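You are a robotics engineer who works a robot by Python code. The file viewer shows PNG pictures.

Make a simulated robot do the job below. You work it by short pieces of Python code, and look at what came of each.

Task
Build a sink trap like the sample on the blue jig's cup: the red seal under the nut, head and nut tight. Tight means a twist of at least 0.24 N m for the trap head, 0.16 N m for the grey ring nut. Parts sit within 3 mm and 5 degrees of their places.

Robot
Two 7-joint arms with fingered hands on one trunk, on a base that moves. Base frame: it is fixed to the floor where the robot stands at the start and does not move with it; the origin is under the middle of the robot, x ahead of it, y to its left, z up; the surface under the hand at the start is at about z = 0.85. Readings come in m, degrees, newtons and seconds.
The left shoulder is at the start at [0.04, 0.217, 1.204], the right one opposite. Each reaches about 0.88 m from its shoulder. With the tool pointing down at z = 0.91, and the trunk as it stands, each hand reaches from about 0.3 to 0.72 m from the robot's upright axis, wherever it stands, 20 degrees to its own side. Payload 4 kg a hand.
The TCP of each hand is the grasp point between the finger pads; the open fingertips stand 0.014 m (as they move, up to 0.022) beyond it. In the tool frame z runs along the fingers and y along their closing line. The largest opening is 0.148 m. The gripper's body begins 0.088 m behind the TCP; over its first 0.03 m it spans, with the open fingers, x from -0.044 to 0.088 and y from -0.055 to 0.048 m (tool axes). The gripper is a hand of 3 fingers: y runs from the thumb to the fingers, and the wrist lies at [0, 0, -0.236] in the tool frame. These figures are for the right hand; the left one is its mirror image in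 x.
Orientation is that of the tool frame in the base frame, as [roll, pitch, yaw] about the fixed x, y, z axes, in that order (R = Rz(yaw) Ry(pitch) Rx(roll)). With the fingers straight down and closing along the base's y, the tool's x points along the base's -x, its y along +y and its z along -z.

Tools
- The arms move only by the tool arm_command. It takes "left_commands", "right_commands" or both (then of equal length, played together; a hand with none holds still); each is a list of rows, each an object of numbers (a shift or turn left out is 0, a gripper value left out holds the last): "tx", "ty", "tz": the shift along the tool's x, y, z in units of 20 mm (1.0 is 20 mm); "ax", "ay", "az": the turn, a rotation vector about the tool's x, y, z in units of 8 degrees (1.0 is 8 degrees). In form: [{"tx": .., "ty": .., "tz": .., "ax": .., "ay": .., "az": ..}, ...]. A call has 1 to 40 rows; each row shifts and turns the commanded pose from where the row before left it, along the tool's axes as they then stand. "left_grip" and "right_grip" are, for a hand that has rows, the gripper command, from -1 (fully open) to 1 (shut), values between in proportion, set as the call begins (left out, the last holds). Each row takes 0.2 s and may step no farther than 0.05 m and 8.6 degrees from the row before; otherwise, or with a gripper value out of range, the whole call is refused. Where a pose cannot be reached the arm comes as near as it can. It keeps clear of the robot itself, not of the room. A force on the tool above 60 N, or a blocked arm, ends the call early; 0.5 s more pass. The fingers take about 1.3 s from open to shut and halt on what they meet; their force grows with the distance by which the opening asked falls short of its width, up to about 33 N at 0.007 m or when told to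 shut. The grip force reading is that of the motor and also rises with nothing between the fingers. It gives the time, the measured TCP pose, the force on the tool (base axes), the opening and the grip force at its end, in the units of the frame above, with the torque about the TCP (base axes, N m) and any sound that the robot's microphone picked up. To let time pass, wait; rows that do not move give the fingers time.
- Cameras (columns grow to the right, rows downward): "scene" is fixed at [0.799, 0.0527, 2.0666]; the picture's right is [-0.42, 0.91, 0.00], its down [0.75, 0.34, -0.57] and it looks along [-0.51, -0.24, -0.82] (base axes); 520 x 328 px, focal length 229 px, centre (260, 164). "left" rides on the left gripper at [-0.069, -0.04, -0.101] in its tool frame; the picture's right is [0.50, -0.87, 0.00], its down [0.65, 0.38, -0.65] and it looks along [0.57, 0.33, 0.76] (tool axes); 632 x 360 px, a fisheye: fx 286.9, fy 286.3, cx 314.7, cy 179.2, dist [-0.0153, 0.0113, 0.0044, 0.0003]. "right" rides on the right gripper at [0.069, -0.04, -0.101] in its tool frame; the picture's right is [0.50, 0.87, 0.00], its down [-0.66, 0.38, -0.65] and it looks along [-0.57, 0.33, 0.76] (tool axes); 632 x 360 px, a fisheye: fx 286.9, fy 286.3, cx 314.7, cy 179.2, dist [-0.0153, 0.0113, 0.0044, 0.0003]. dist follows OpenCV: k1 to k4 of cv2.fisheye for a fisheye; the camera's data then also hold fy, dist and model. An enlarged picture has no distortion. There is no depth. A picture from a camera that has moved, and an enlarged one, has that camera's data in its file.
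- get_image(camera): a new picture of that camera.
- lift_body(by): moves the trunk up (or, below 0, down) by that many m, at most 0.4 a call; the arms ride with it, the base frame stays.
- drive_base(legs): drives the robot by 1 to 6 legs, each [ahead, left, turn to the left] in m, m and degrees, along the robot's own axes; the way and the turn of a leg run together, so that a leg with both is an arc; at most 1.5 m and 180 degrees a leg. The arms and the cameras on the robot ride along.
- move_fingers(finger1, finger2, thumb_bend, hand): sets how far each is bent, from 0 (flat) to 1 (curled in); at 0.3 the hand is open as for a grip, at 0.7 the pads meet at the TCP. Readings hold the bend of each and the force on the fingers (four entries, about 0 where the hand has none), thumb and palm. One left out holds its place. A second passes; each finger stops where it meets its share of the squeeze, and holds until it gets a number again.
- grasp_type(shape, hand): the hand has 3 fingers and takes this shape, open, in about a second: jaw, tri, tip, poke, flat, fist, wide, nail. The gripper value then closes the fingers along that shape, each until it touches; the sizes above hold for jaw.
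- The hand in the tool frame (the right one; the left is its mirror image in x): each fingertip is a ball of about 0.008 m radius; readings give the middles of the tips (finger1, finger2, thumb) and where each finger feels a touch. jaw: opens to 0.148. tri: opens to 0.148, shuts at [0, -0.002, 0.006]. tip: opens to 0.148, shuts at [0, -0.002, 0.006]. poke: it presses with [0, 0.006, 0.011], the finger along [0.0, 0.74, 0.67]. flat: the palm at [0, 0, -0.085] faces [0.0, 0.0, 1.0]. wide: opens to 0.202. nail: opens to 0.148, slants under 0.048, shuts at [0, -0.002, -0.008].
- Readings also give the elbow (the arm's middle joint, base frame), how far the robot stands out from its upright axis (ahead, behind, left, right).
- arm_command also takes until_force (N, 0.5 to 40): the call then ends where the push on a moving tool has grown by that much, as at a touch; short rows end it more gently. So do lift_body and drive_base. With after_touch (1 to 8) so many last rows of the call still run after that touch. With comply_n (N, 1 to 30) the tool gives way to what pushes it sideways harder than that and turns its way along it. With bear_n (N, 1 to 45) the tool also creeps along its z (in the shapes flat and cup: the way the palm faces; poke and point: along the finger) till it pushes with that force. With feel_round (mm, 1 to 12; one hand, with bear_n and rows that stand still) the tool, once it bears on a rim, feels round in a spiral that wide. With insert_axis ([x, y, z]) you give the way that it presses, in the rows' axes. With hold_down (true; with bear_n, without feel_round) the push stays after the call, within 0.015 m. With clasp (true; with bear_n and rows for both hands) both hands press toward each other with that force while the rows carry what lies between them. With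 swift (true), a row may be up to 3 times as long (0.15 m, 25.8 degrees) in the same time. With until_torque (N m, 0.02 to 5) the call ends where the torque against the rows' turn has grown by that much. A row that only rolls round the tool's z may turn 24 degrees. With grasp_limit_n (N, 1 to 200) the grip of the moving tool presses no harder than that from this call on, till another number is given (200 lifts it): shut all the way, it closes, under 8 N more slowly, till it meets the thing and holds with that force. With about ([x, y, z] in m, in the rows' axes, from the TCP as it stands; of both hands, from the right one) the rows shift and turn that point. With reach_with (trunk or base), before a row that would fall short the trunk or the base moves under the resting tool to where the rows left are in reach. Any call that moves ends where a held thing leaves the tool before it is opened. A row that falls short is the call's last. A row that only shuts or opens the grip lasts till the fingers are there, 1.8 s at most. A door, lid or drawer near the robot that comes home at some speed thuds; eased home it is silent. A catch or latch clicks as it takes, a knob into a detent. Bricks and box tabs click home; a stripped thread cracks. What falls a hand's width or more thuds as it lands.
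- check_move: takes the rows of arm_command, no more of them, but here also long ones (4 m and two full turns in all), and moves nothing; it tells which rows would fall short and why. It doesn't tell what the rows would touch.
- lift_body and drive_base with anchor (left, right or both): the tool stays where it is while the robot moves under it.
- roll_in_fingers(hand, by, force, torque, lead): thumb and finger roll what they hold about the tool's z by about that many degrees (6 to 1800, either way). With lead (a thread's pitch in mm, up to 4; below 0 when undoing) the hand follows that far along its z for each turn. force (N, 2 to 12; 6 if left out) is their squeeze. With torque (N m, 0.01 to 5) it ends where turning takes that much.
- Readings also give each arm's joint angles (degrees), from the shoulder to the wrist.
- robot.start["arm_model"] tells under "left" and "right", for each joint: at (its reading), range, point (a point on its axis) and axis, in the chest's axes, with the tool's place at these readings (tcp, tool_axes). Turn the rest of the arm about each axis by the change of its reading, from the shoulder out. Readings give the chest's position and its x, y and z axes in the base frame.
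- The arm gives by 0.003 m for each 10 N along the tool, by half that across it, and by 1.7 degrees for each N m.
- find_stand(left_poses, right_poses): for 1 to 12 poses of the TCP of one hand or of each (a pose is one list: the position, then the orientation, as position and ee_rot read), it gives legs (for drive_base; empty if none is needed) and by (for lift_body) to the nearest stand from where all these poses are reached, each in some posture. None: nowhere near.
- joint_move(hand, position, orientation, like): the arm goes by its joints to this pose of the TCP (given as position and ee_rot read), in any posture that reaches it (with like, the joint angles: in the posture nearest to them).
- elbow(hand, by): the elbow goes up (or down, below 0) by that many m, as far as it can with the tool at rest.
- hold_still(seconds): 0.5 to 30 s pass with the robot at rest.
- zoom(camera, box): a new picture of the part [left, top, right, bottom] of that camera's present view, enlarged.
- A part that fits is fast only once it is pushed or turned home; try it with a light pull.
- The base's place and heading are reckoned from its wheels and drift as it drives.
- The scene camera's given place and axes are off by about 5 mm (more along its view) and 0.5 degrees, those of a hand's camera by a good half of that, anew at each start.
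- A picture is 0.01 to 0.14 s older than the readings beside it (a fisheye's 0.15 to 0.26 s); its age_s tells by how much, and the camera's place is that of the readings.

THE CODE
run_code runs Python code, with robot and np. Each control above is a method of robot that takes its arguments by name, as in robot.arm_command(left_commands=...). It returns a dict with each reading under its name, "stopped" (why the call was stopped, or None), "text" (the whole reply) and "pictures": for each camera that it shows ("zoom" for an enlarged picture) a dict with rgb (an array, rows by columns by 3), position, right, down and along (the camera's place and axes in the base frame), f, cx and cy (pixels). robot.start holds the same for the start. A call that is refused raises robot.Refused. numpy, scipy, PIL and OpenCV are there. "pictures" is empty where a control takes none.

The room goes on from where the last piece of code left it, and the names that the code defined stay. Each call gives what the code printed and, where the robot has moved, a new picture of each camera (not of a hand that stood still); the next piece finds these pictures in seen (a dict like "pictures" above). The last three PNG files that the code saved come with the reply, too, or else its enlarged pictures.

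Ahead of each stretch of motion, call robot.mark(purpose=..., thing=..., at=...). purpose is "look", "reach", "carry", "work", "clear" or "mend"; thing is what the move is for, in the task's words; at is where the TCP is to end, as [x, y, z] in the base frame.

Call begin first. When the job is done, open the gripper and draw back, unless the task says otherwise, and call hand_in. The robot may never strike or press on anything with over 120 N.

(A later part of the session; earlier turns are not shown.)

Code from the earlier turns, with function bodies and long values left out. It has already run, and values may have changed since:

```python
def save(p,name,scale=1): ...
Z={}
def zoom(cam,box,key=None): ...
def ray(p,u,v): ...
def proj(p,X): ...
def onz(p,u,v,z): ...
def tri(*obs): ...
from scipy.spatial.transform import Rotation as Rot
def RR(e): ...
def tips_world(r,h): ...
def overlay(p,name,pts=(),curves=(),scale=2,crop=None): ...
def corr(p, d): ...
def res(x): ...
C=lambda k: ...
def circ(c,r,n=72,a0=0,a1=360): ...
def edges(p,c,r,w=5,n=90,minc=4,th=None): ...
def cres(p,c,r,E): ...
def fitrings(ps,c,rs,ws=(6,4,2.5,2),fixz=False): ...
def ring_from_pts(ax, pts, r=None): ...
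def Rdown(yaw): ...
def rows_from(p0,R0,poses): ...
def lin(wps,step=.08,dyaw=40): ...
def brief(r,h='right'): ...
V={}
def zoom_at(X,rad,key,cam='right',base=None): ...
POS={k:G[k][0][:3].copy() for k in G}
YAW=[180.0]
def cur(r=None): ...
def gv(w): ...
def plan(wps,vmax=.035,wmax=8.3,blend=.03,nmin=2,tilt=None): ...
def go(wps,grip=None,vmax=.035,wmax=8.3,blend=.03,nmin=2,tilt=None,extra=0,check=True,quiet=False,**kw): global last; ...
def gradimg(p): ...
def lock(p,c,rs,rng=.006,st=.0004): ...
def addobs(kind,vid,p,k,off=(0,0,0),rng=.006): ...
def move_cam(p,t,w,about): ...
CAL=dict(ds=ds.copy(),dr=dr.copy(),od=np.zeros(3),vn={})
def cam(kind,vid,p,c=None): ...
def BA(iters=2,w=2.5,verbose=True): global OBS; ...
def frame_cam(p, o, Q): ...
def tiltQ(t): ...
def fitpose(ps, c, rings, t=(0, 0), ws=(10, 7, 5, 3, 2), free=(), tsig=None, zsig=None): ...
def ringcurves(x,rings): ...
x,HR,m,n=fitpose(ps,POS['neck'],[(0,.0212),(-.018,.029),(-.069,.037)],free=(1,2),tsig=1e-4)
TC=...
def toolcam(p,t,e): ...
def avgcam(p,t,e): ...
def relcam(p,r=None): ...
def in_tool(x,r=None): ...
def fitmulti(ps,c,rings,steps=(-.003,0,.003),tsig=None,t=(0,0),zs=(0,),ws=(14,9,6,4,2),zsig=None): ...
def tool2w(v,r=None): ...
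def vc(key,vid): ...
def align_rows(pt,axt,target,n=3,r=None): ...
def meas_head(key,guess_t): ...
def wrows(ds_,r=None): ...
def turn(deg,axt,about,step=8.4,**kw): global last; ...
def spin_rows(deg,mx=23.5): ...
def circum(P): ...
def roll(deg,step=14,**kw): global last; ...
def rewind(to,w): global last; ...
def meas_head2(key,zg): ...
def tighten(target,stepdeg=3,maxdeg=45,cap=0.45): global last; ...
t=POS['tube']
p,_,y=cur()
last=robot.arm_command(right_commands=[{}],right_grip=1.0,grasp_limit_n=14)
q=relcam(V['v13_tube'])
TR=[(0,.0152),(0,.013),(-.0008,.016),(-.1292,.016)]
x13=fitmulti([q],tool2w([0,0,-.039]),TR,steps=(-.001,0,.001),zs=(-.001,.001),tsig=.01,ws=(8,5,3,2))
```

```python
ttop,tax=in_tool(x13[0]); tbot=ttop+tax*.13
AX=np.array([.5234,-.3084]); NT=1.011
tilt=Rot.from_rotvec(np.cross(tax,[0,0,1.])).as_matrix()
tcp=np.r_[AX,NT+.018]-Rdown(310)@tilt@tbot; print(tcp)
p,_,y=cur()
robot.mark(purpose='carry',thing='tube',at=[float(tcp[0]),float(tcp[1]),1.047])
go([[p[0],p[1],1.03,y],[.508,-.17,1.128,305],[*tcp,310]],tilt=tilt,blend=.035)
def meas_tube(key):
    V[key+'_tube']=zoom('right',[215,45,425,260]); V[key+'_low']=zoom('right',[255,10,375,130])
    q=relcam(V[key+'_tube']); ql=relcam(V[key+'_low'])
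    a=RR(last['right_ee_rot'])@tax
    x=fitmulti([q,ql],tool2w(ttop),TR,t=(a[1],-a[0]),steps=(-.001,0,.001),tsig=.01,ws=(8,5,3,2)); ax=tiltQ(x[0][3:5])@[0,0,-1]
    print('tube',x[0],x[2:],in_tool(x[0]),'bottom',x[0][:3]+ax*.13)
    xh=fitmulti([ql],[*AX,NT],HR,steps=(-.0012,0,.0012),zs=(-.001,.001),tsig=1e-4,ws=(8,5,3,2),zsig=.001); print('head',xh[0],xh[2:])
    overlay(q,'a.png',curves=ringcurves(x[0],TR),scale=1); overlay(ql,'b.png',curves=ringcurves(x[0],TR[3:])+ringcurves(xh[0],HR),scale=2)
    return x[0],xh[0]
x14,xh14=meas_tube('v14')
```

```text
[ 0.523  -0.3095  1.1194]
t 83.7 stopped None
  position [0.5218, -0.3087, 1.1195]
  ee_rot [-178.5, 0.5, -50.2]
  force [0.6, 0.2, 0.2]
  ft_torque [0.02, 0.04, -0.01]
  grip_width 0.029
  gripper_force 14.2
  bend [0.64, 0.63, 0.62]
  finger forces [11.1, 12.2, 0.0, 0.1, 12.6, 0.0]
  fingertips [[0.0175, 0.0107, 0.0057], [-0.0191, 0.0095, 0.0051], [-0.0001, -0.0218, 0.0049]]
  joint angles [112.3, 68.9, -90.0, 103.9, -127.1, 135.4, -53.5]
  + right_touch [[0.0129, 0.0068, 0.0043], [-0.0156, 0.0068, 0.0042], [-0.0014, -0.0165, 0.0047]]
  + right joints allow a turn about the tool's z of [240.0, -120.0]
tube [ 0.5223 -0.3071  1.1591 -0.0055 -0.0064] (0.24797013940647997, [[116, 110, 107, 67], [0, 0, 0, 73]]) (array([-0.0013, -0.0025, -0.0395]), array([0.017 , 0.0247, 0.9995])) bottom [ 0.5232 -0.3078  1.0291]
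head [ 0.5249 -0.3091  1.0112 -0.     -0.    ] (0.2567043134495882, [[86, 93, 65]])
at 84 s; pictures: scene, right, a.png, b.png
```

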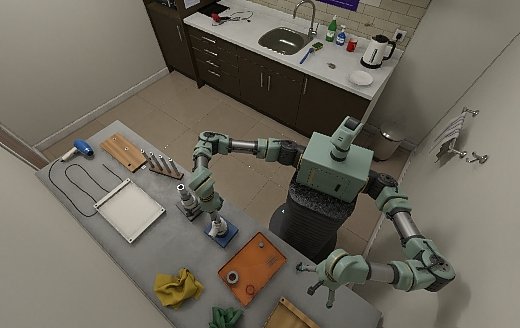

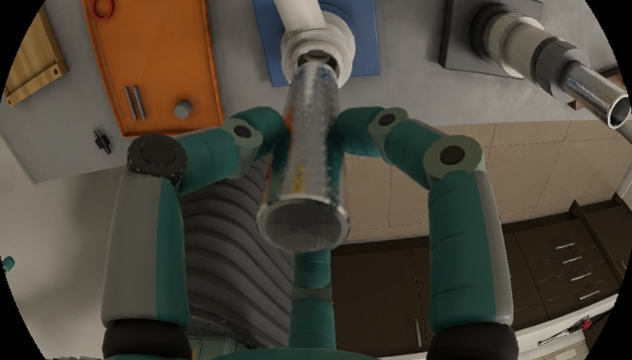

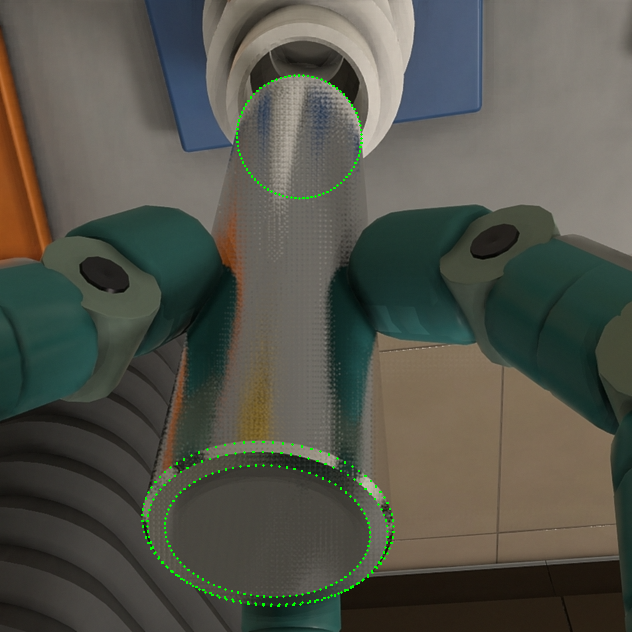

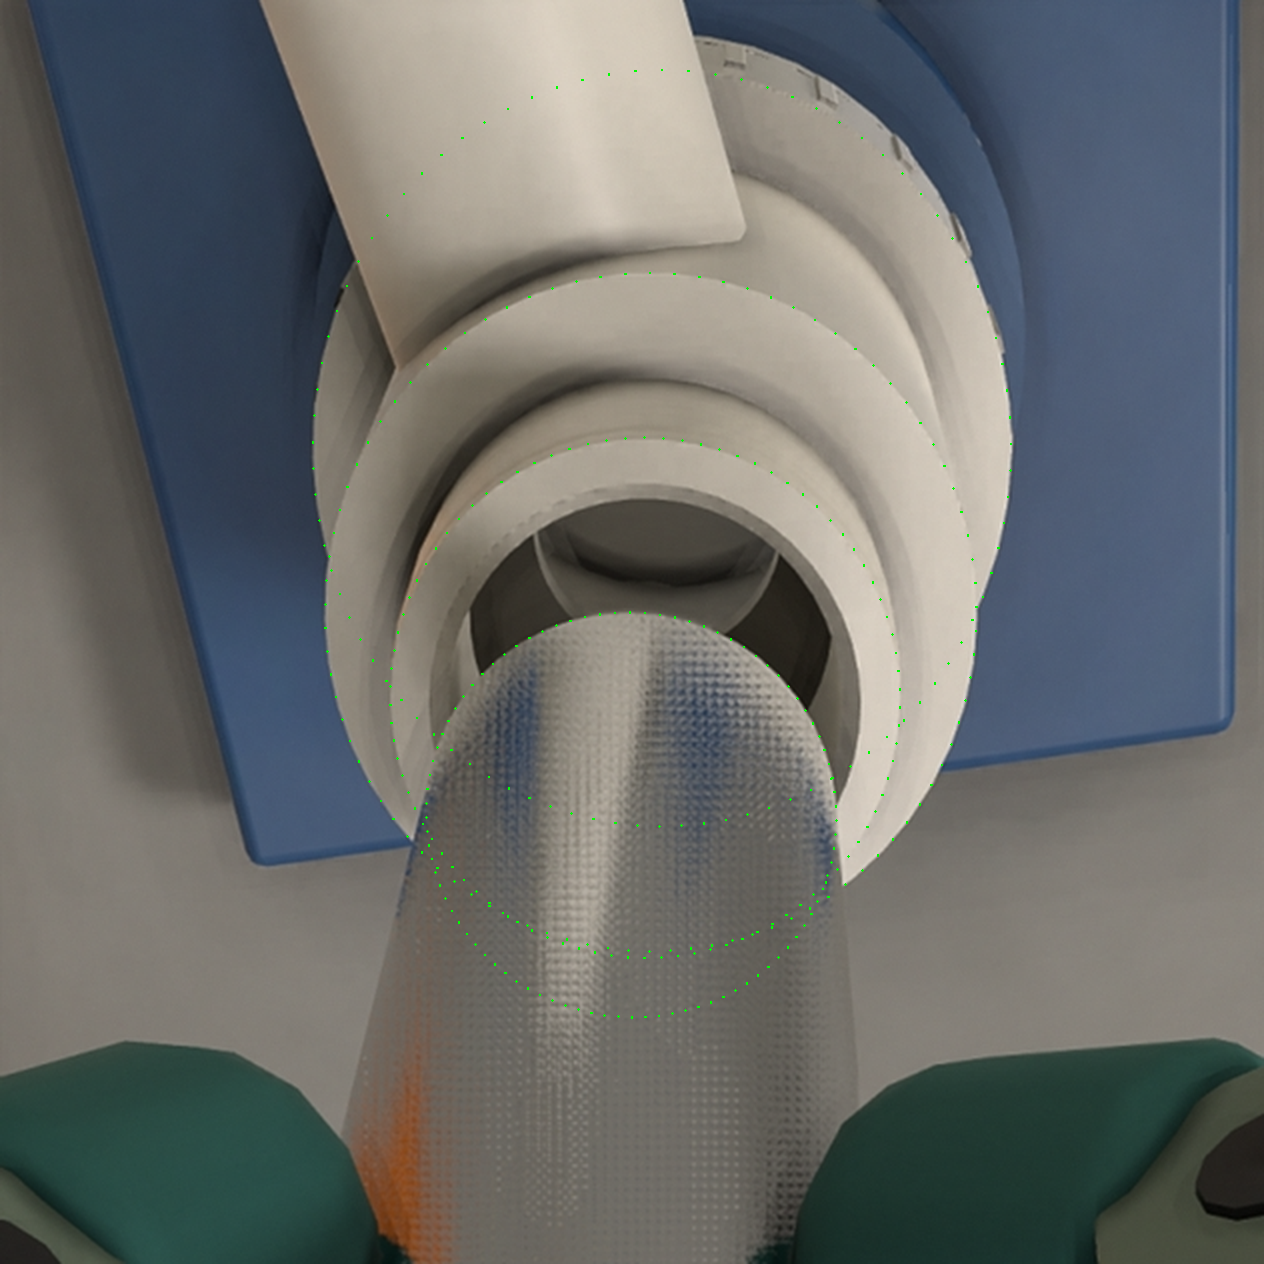

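```python
ttop,tax=in_tool(x14); tbot=ttop+tax*.13
rows=align_rows(tbot,tax,xh14[:3]+[0,0,.004],n=4)
dn=lambda d:dict(zip(('tx','ty','tz'),map(float,tax*d/.02)))
rows+=[dn(.003)]*4+[dn(.005)]*9+[dn(.003)]*5
last=robot.arm_command(right_commands=rows,until_force=5); brief(last); print('tube bottom',tool2w(tbot),'top',tool2w(ttop))
```

```text
t 88.2 stopped stopped in row 20 (right hand): the force on the tool changed by as much as was asked; the commanded pose now lies on the row's line, as far along as the tool got
  position [0.5243, -0.3121, 1.0479]
  ee_rot [-178.9, 1.2, -50.1]
  force [-1.0, 1.8, 0.7]
  ft_torque [0.05, -0.04, 0.01]
  grip_width 0.0298
  gripper_force 14.1
  bend [0.64, 0.63, 0.62]
  finger forces [10.5, 13.4, 0.0, 0.0, 14.5, 0.0]
  fingertips [[0.0163, 0.0084, 0.0048], [-0.0191, 0.0095, 0.0051], [-0.0001, -0.0218, 0.0049]]
  joint angles [100.6, 71.5, -88.2, 106.9, -124.8, 122.9, -46.4]
  + right_touch [[0.0116, 0.0066, 0.0048], [-0.0156, 0.007, 0.0048], [-0.001, -0.0171, 0.0049]]
  + right joints allow a turn about the tool's z of [240.0, -130.0]
  + stopped in row 20 (right hand) the force on the tool changed by as much as was asked; the commanded pose now lies on the row's line, as far along as the tool got
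tube bottom [ 0.5245 -0.3107  0.9575] top [ 0.5253 -0.3106  1.0875]
at 88 s; pictures: scene, right
```

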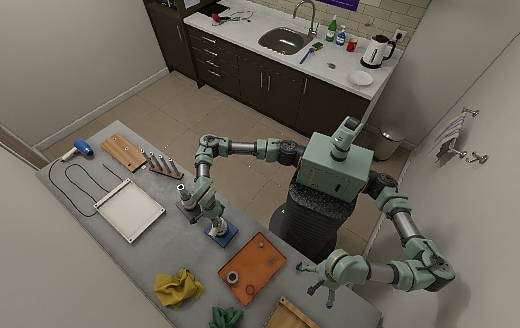

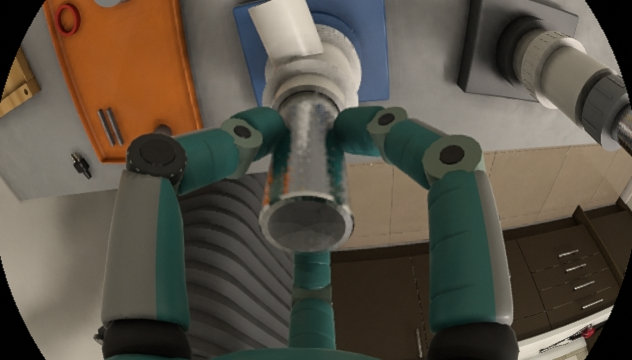

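```python
robot.mark(purpose='work',thing='tube',at=[0.524,-0.311,1.046])
last=robot.arm_command(right_commands=[{}]*6,bear_n=10); brief(last)
V['v15_tube']=zoom('right',[215,20,425,260]); q=relcam(V['v15_tube'])
x15=fitmulti([q],tool2w(ttop),TR[:3],steps=(-.001,0,.001),tsig=.002,ws=(8,5,3,2)); print('tube',x15[0],x15[2:],in_tool(x15[0]))
xh15=fitmulti([q],[*xh14[:2],NT],HR,steps=(-.0012,0,.0012),zs=(-.001,.001),tsig=1e-4,ws=(8,5,3,2),zsig=.001); print('head',xh15[0],xh15[2:])
overlay(q,'a.png',curves=ringcurves(x15[0],TR[:3])+ringcurves(xh15[0],HR),scale=1)
```

```text
t 89.9 stopped None
  position [0.5242, -0.3117, 1.0462]
  ee_rot [-178.6, 1.0, -50.1]
  force [-0.6, 0.9, 8.5]
  ft_torque [0.05, 0.0, -0.03]
  grip_width 0.0298
  gripper_force 14.0
  bend [0.64, 0.63, 0.62]
  finger forces [10.7, 13.5, 0.0, 0.0, 14.6, 0.0]
  fingertips [[0.0163, 0.0084, 0.0048], [-0.0191, 0.0095, 0.0051], [-0.0001, -0.0218, 0.0049]]
  joint angles [100.2, 71.5, -88.1, 106.8, -124.8, 122.4, -46.2]
  + left_mean force [-0.02, 0.21, -0.04]
  + right_mean force [-0.58, 1.45, 7.36]
  + right_touch [[0.012, 0.0074, 0.0049], [-0.015, 0.0069, 0.0047], [-0.0012, -0.0168, 0.0046]]
  + right joints allow a turn about the tool's z of [240.0, -130.0]
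tube [ 0.5257 -0.3113  1.0873  0.0323  0.0218] (0.2584705560034202, [[117, 110, 103]]) (array([-0.0001, -0.0024, -0.0411]), array([-0.0213,  0.0204,  0.9996]))
head [ 0.5242 -0.3089  1.0112 -0.     -0.    ] (0.22838951394500495, [[52, 61, 63]])
at 90 s; pictures: scene, a.png
```

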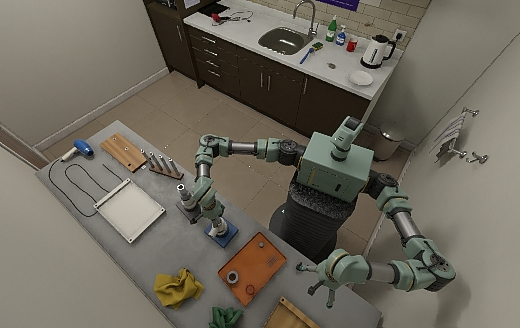

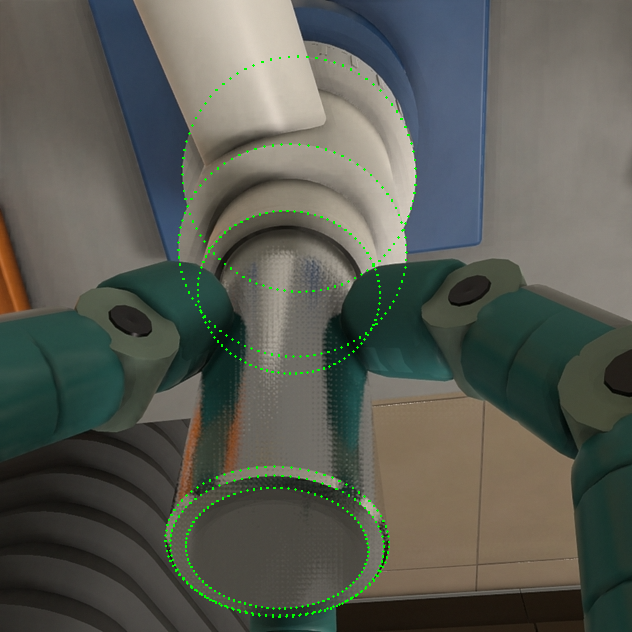

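```python
sc=cam('s','s',Z['s_nut']); v1=cam('r','v1',avgcam(V['v1_seal'],*TC['v1']))
s_=POS['seal']; print('seal',s_,'nut',POS['nut'])
for zz in(.866,.87):
    A,B,D=[onz(sc,u,v,zz) for u,v in[(515,78),(290,322),(58,75)]]; E=onz(sc,255,322,zz)
    for a,b in[(A,B),(D,E)]:
        t=(b-a)[:2]/np.linalg.norm((b-a)[:2]); n=np.array([t[1],-t[0]]); d=(a-s_)[:2]@n; dn_=(a-POS['nut'])[:2]@n
        print(zz,'rim dist seal',abs(d),'az',np.degrees(np.arctan2(*(n*np.sign(d))[::-1])),'nut',abs(dn_))
    print(onz(v1,205,545,zz),onz(v1,630,300,zz),onz(v1,0,410,zz),A,B,D)
V['v15_tray']=zoom('right',[30,0,190,100])
```

```text
seal [ 0.7057 -0.0476  0.8628] nut [ 0.695  -0.1456  0.8789]
0.866 rim dist seal 0.032473431625056406 az 68.86397167571108 nut 0.12770992798485123
0.866 rim dist seal 0.06419968048613357 az -20.47311342461752 nut 0.039914867201974916
[ 0.7724 -0.0404  0.866 ] [0.6632 0.0019 0.866 ] [ 0.7558 -0.097   0.866 ] [0.5992 0.0283 0.866 ] [ 0.7641 -0.0354  0.866 ] [ 0.7118 -0.2147  0.866 ]
0.87 rim dist seal 0.03274713765512961 az 68.8639716757111 nut 0.12798363401492446
0.87 rim dist seal 0.06415796425795521 az -20.473113424617534 nut 0.03987315097379652
[ 0.7683 -0.0421  0.87  ] [ 0.6603 -0.0003  0.87  ] [ 0.7519 -0.0981  0.87  ] [0.5999 0.0284 0.87  ] [ 0.7642 -0.0352  0.87  ] [ 0.7121 -0.2139  0.87  ]
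at 90 s; pictures: 116_zoom.png
```

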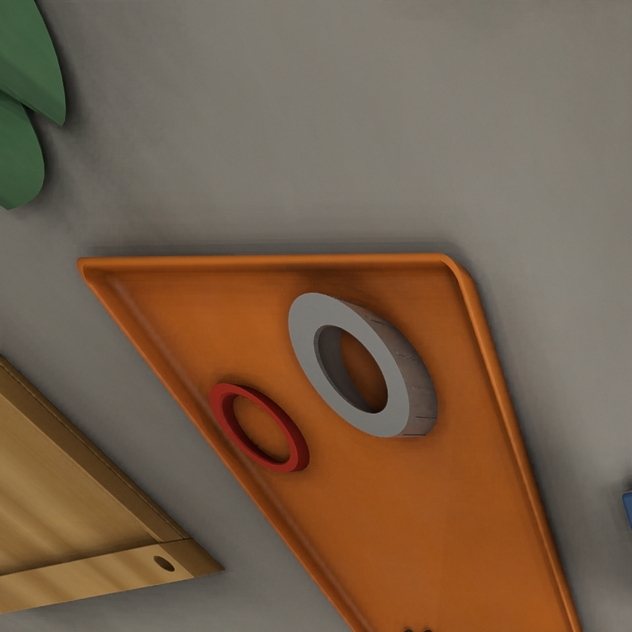

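```python
robot.mark(purpose='clear',thing='tube',at=[0.524,-0.31,1.135])
last=robot.grasp_type(shape='nail',hand='right'); brief(last)
p,_,y=cur()
robot.mark(purpose='reach',thing='red seal',at=[float(s_[0]),float(s_[1]),0.872])
go([[p[0],p[1],1.14,y+8],[.575,-.235,1.14,335],[s_[0]-.005,s_[1]-.01,.97,392],[s_[0]-.0003,s_[1]-.001,.90,399]],grip=gv(.052),blend=.025)
```

```text
t 90.8 stopped None
  position [0.5235, -0.313, 1.0412]
  ee_rot [-178.9, 0.9, -50.0]
  force [-0.4, -0.1, 0.0]
  ft_torque [-0.02, 0.0, -0.01]
  grip_width 0.1383
  gripper_force 0.0
  bend [0.32, 0.33, 0.32]
  finger forces [0.0, 0.0, 0.0, 0.0, 0.0, 0.0]
  fingertips [[0.0682, 0.0395, 0.0067], [-0.0657, 0.0377, 0.0072], [0.0004, -0.0793, 0.0066]]
  joint angles [99.8, 71.6, -88.2, 107.2, -124.8, 122.0, -45.8]
t 94.8 stopped None
  position [0.7061, -0.0484, 0.9018]
  ee_rot [-179.9, 0.0, 38.9]
  force [-0.5, -1.3, -0.8]
  ft_torque [0.0, 0.02, 0.0]
  grip_width 0.0513
  gripper_force 0.0
  bend [0.59, 0.59, 0.48]
  finger forces [0.0, 0.1, 0.0, 0.0, 0.0, 0.1]
  fingertips [[0.0292, 0.016, -0.0055], [-0.0294, 0.0172, -0.0056], [-0.0005, -0.0334, -0.0062]]
  joint angles [85.9, 21.9, -94.4, 67.9, -121.9, 99.5, -113.4]
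  + right joints allow a turn about the tool's z of [300.0, -60.0]
at 95 s; pictures: scene, right
```

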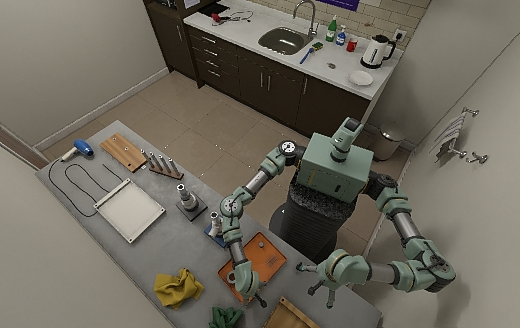

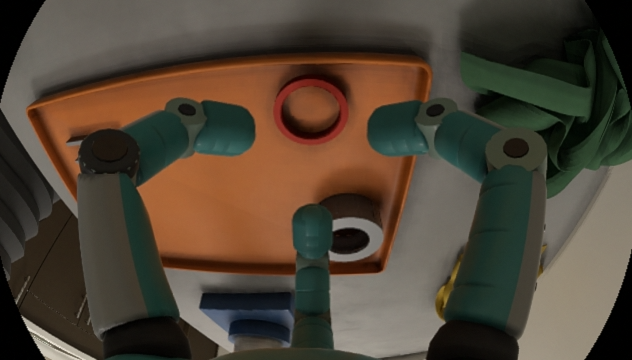

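```python
TC['v16']=(last['right_position'],last['right_ee_rot'])
V['v16_seal']=zoom('right',[255,45,370,160]); V['v16_f']=zoom('right',[350,50,560,220]); V['v16_l']=zoom('right',[70,50,280,220])
V['s16']=zoom('scene',[222,272,277,312])
q=relcam(V['v16_seal'])
SR=[(0,.021),(0,.017),(-.006,.021),(-.006,.017)]
x16=fitmulti([q],s_,SR,steps=(-.0015,0,.0015),zs=(-.001,.001),tsig=1e-4,ws=(8,5,3,2)); print(x16[0],x16[2:],in_tool(x16[0]))
overlay(q,'a.png',curves=ringcurves(x16[0],SR),scale=1)
overlay(relcam(V['v16_f']),'b.png',pts=tips_world(last,'right'),scale=2)
overlay(cam('s','s',V['s16']),'c.png',pts=tips_world(last,'right'),scale=2)
```

```text
[ 0.7052 -0.0476  0.8603  0.     -0.    ] (0.5221331658448146, [[120, 96, 34, 11]]) (array([-0.0002, -0.0011,  0.0415]), array([0.    , 0.0017, 1.    ]))
at 95 s; pictures: a.png, b.png, c.png
```

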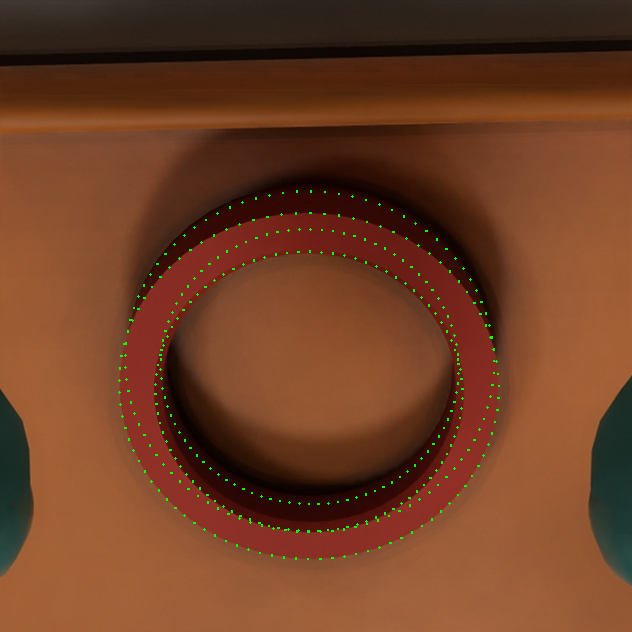

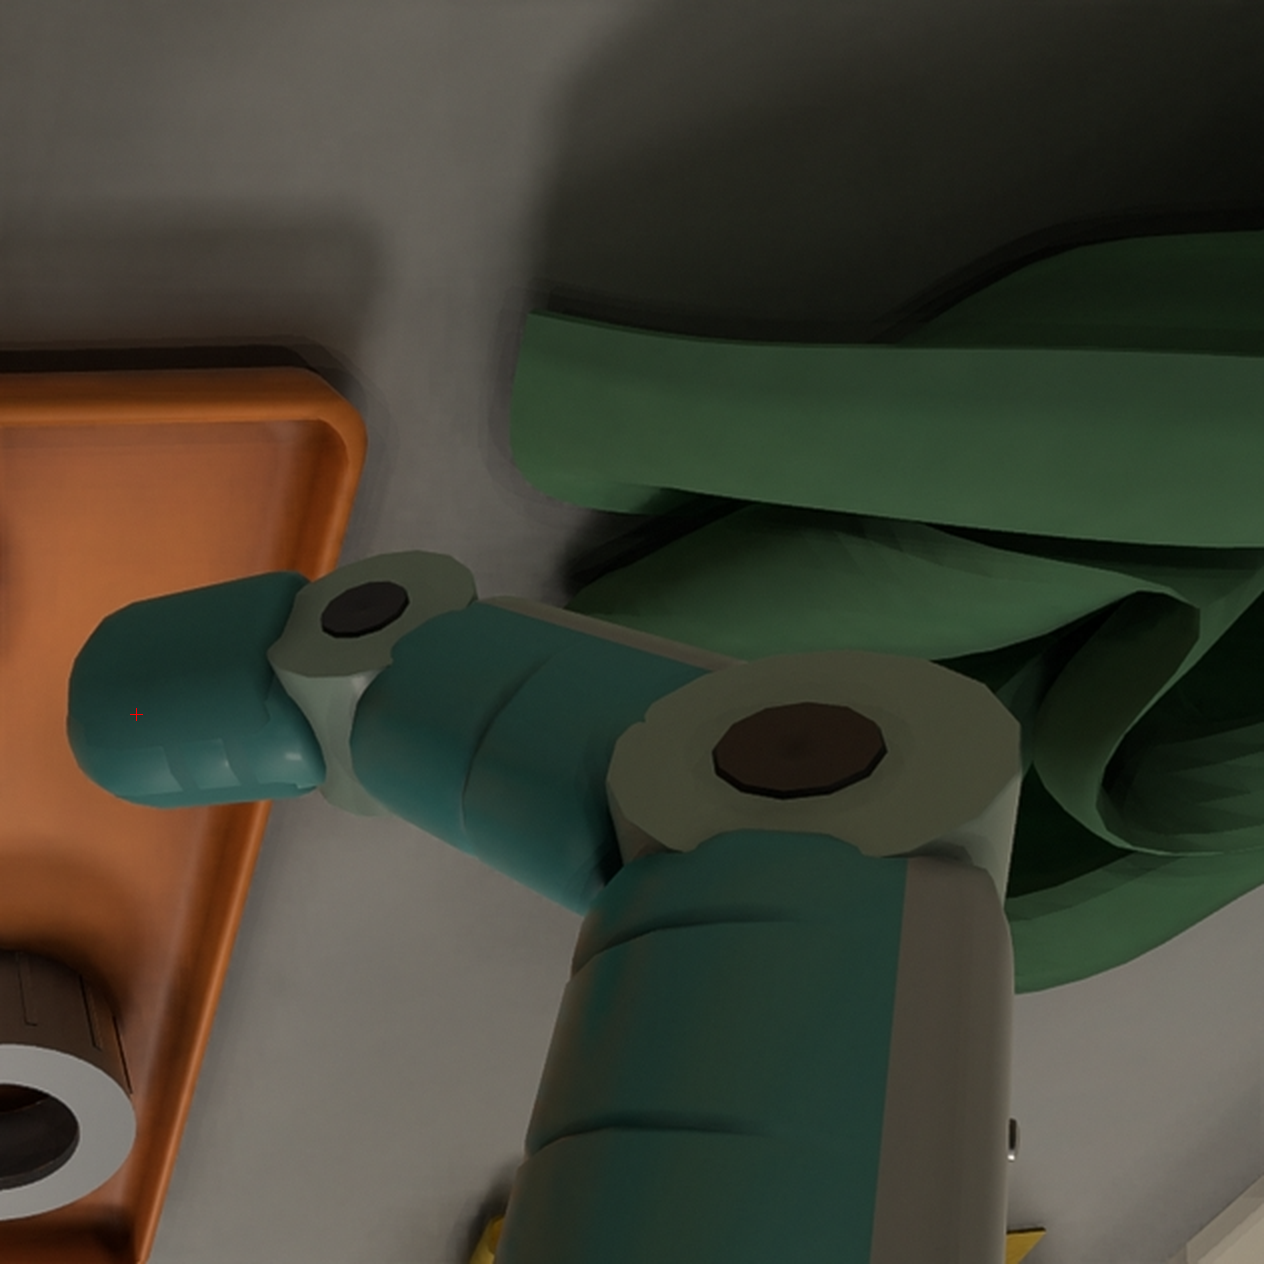

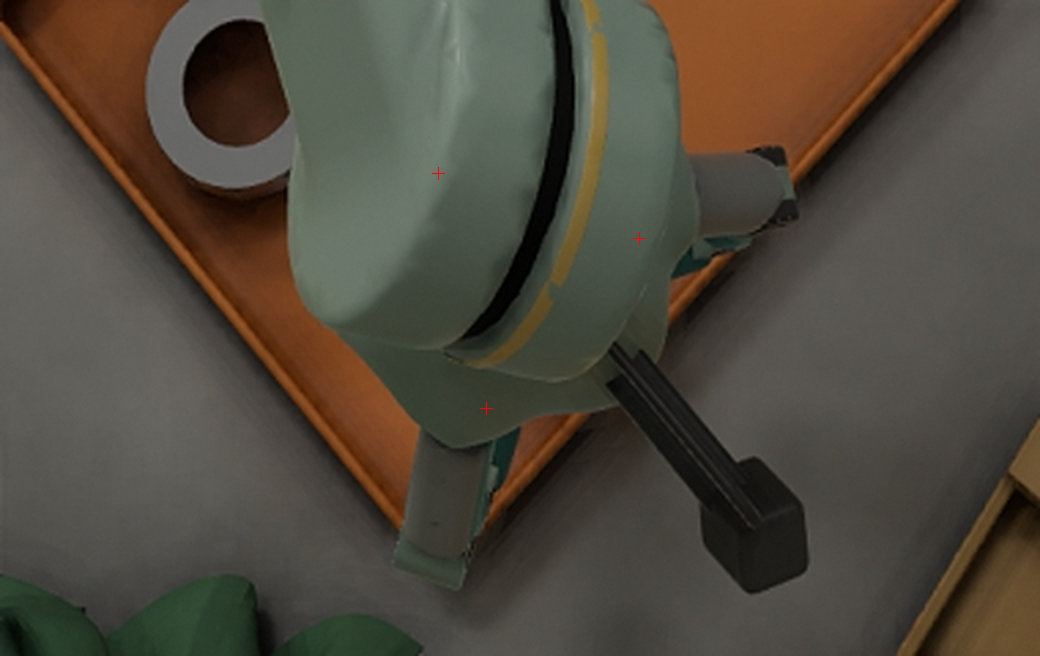

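```python
def toolonly(p): return corr(toolcam(p,[0,0,0],[0,0,0]),CAL['dr'])
def fplane(p,u,v,off):
    o,d=ray(toolonly(p),u,v); n=np.array([.5,-.866,0]); t=(off-o@n)/(d@n); X=o+t*d; return np.array([X@[.866,.5,0],X[2]])
p=V['v16_f']
for nm,u,v,off in[('DIP',365,608,.0105),('PIP',800,750,.012),('tip',68,720,0),('tip2',80,650,.003),('tip3',130,603,.006),('back',290,572,.006),('hub',415,552,.0105),('top',150,805,-.006),('top2',320,785,-.004)]:
    print(nm,fplane(p,u/2-.5,v/2-.5,off))
o=fitpose([q],x16[0][:3],[(0,.021),(0,.0167),(-.0075,.021),(-.0085,.0167)],tsig=1e-4,ws=(6,4,3,2),free=(1,2,3));print(o)
qf=relcam(V['v16_f']); 
# rim: inner top edge near the seal, by two views
for zz in(.862,.866,.87):
    P=[onz(q,0,131,zz),onz(q,631,120,zz)]; Pv=[onz(v1,215,533,zz),onz(v1,630,290,zz)]
    n=np.array([np.cos(np.radians(68.9)),np.sin(np.radians(68.9))])
    print(zz,[(a-x16[0][:3])[:2]@n for a in P],[(a-s_)[:2]@n for a in Pv])
```

```text
DIP [ 0.0533 -0.0197]
PIP [ 0.0656 -0.0514]
tip [0.0264 0.0002]
tip2 [0.0301 0.0072]
tip3 [0.0369 0.0063]
back [ 0.0513 -0.0021]
hub [ 0.0588 -0.0153]
top [ 0.031  -0.0112]
top2 [ 0.0456 -0.0206]
(array([ 0.7052, -0.0477,  0.8601,  0.    , -0.    ,  0.0005,  0.017 ,
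       -0.0076,  0.021 , -0.0069,  0.0164]), [[0, 0.021], array([0.0005, 0.017 ]), array([-0.0076,  0.021 ]), array([-0.0069,  0.0164])], 0.24942956944223074, [[120, 93, 59, 66]])
0.862 [np.float64(0.029546748403159344), np.float64(0.030566549463043893)] [np.float64(0.0323257056847676), np.float64(0.03180964564411312)]
0.866 [np.float64(0.030834769077762746), np.float64(0.0318254497338437)] [np.float64(0.029244725146224722), np.float64(0.028734393498727088)]
0.87 [np.float64(0.03212278975236615), np.float64(0.03308435000464351)] [np.float64(0.026163744607681783), np.float64(0.02565914135334103)]
at 95 s; pictures: none, as the robot has not moved
```

```python
p,_,y=cur(); d=np.array([.7045,-.0495,0])-p*[1,1,0]
rows=wrows([d*.5+[0,0,-.005],d*.5+[0,0,-.005]]+[[0,0,-.005]]*4+[[0,0,-.002]]*10)
last=robot.arm_command(right_commands=rows,right_grip=gv(.048),until_force=3); brief(last)
V['v17']=zoom('right',[205,40,425,230])
```

```text
t 98.4 stopped stopped in row 15 (right hand): the force on the tool changed by as much as was asked; the commanded pose now lies on the row's line, as far along as the tool got
  position [0.7056, -0.0473, 0.8596]
  ee_rot [-179.8, -0.1, 38.9]
  force [0.2, -1.1, 0.8]
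  ft_torque [0.03, -0.01, 0.0]
  grip_width 0.0486
  gripper_force 0.0
  bend [0.61, 0.61, 0.49]
  finger forces [0.0, 0.0, 0.1, 0.0, 0.4, 0.0]
  fingertips [[0.0278, 0.0168, -0.0078], [-0.0285, 0.0166, -0.0078], [0.0004, -0.0323, -0.0077]]
  joint angles [81.7, 21.1, -94.7, 65.7, -122.5, 95.1, -112.5]
  + right_touch [None, None, [0.0021, -0.0538, -0.0072]]
  + right joints allow a turn about the tool's z of [300.0, -60.0]
  + stopped in row 15 (right hand) the force on the tool changed by as much as was asked; the commanded pose now lies on the row's line, as far along as the tool got
at 98 s; pictures: scene, right, 126_zoom.png
```

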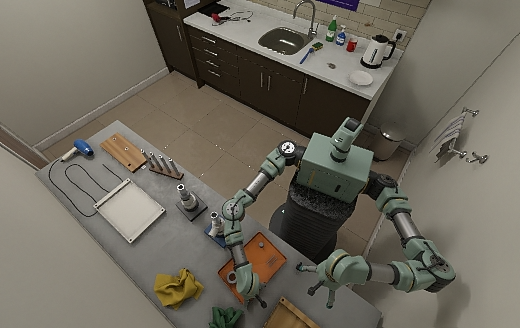

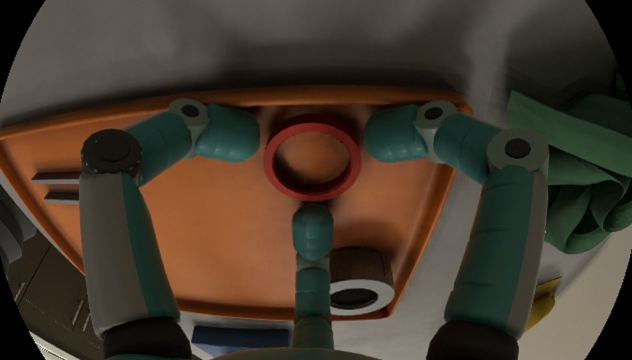

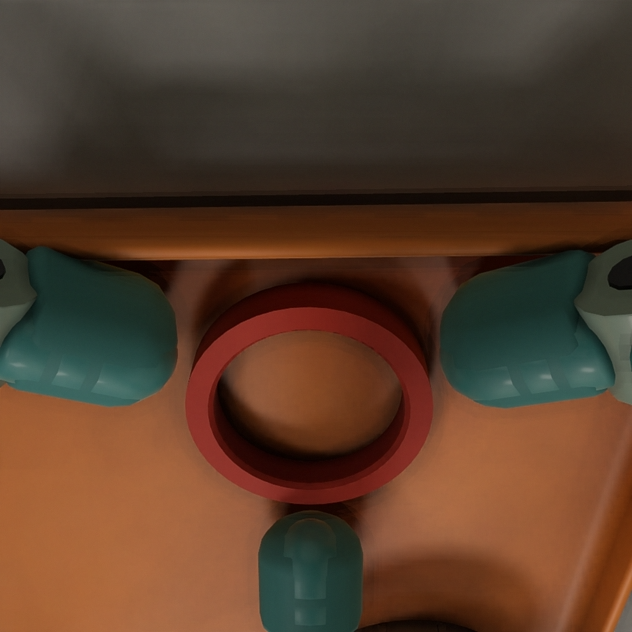

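```python
SR=[(0,.021),(0,.0166),(-.007,.021),(-.007,.0166)]
q=relcam(V['v17'])
x17=fitmulti([q],[.7055,-.047,.860],SR,steps=(-.0015,0,.0015),zs=(-.002,0,.002),tsig=1e-4,ws=(8,5,3,2)); print(x17[0],x17[2:],in_tool(x17[0]))
overlay(q,'a.png',curves=ringcurves(x17[0],SR),scale=2)
p=V['v17']
for nm,u,v,off in[('tip',441,345,0),('tip2',450,302,.002),('tip3',478,277,.006),('back',580,250,.006),('top',500,406,-.006)]:
    print(nm,fplane(p,u,v,off))
for zz in(.863,.866,.869):
    P=[onz(q,170,260,zz),onz(q,470,255,zz)]; print(zz,[(a-x17[0][:3])[:2]@n for a in P],[(a-last['right_position'])[:2]@n for a in P])
```

```text
[ 0.7057 -0.0473  0.8644 -0.     -0.    ] (0.40665286616217966, [[120, 49, 60, 53]]) (array([ 0.0001,  0.0001, -0.0048]), array([-0.0017,  0.0035,  1.    ]))
tip [ 0.0249 -0.002 ]
tip2 [0.0285 0.0057]
tip3 [0.0344 0.0021]
back [ 0.0489 -0.0038]
top [ 0.0301 -0.0148]
0.863 [np.float64(0.027841668519540237), np.float64(0.02865893167512618)] [np.float64(0.027858725636722547), np.float64(0.02867598879230849)]
0.866 [np.float64(0.029293327265726782), np.float64(0.030085329424891415)] [np.float64(0.02931038438290909), np.float64(0.030102386542073725)]
0.869 [np.float64(0.030744986011913368), np.float64(0.03151172717465665)] [np.float64(0.030762043129095678), np.float64(0.03152878429183895)]
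at 98 s; pictures: a.png
```

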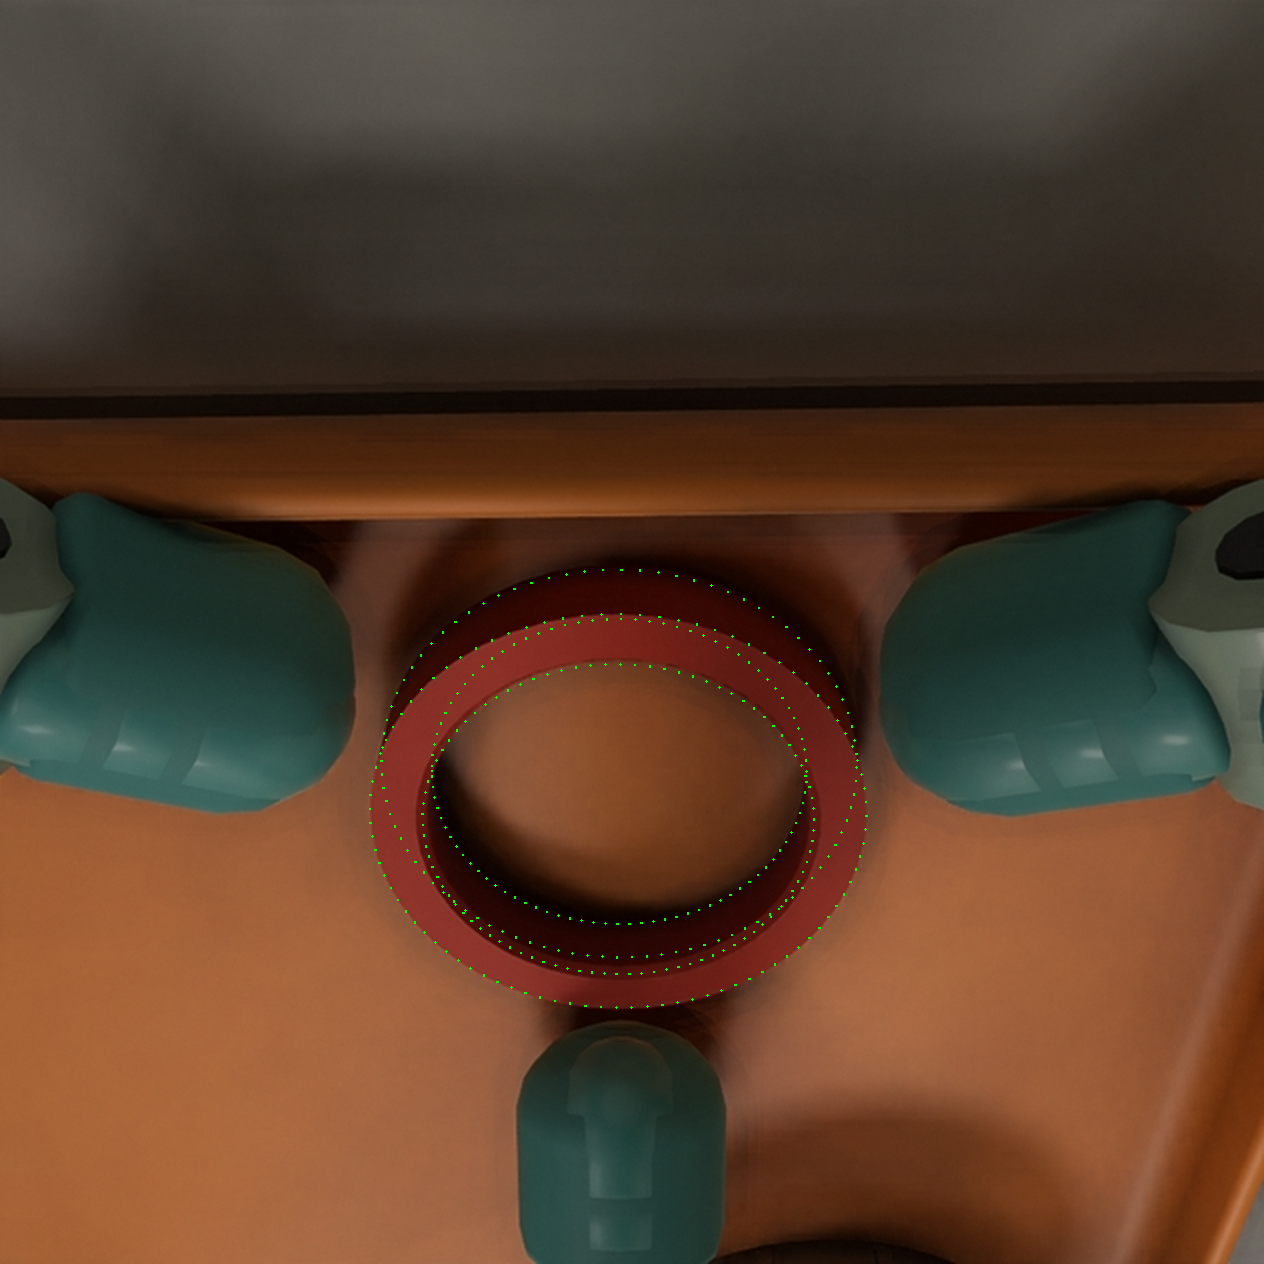

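```python
last=robot.arm_command(right_commands=[{}]*6,right_grip=1.0,grasp_limit_n=5,bear_n=3); brief(last)
V['v18']=zoom('right',[205,40,425,230])
```

```text
t 100.4 stopped None
  position [0.7055, -0.0482, 0.859]
  ee_rot [-179.9, -0.1, 38.8]
  force [-0.6, -1.8, 3.5]
  ft_torque [-0.02, 0.03, -0.02]
  grip_width 0.0359
  gripper_force 4.8
  bend [0.65, 0.66, 0.53]
  finger forces [3.9, 4.7, 0.1, 0.1, 3.7, 0.0]
  fingertips [[0.0226, 0.0131, -0.0092], [-0.0208, 0.0118, -0.0087], [-0.0001, -0.0258, -0.0086]]
  joint angles [81.7, 21.1, -94.8, 65.7, -122.6, 95.0, -112.4]
  + left_mean force [0.05, 0.02, 0.12]
  + right_mean force [-0.38, -0.8, 2.81]
  + right_touch [[0.0197, 0.0091, -0.0024], [-0.0165, 0.0114, -0.0014], [0.0021, -0.0209, -0.0021]]
  + right joints allow a turn about the tool's z of [300.0, -60.0]
at 100 s; pictures: scene, right, 129_zoom.png
```

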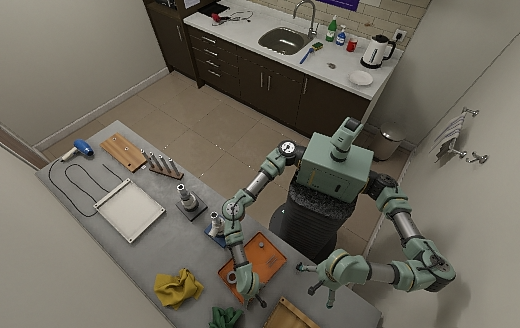

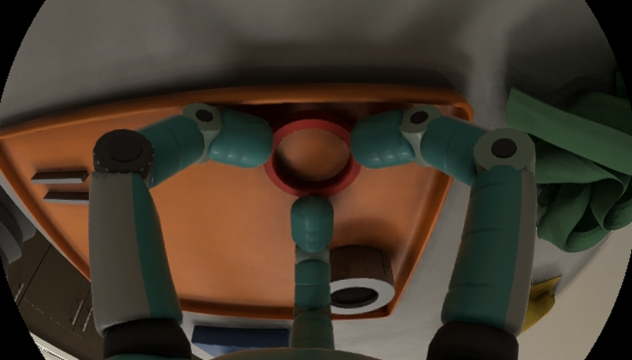

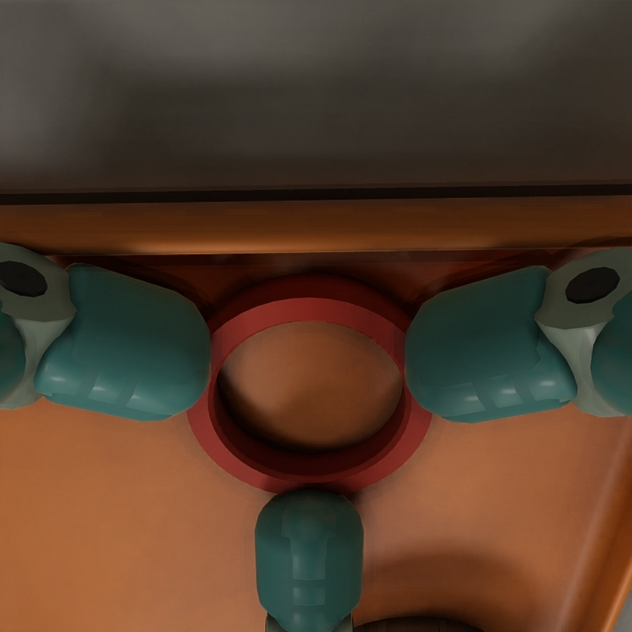

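```python
robot.mark(purpose='carry',thing='red seal',at=[0.524,-0.309,1.014])
last=robot.arm_command(right_commands=wrows([[0,0,.005]]+[[0,0,.008]]*4)); brief(last)
V['v19']=zoom('right',[235,75,395,230]); q=relcam(V['v19'])
SR=[(0,.021),(0,.017),(-.007,.021),(-.007,.0165)]
x19=fitmulti([q],tool2w([0,0,-.004]),SR,steps=(-.0012,0,.0012),zs=(-.001,.001),tsig=.02,ws=(8,5,3,2)); print(x19[0],x19[2:],in_tool(x19[0]))
overlay(q,'a.png',curves=ringcurves(x19[0],SR),scale=2)
```

```text
t 101.9 stopped None
  position [0.705, -0.0486, 0.8943]
  ee_rot [-179.9, -0.1, 38.9]
  force [0.9, 0.0, -0.2]
  ft_torque [0.01, -0.03, 0.02]
  grip_width 0.0357
  gripper_force 3.4
  bend [0.65, 0.66, 0.53]
  finger forces [2.7, 2.0, 0.0, 0.0, 2.3, 0.1]
  fingertips [[0.0228, 0.013, -0.0081], [-0.021, 0.0109, -0.0079], [-0.0001, -0.0258, -0.0086]]
  joint angles [85.6, 22.1, -95.1, 68.1, -121.3, 98.2, -112.8]
  + right_touch [[0.0196, 0.009, -0.0002], [-0.0173, 0.0102, -0.001], [0.0018, -0.0212, -0.0016]]
  + right joints allow a turn about the tool's z of [300.0, -60.0]
[ 0.706  -0.0468  0.8992  0.0196  0.0017] (0.5115991819980421, [[82, 97, 22, 67]]) (array([ 0.0019, -0.0007, -0.0049]), array([ 0.0092, -0.0145,  0.9999]))
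at 102 s; pictures: scene, right, a.png
```

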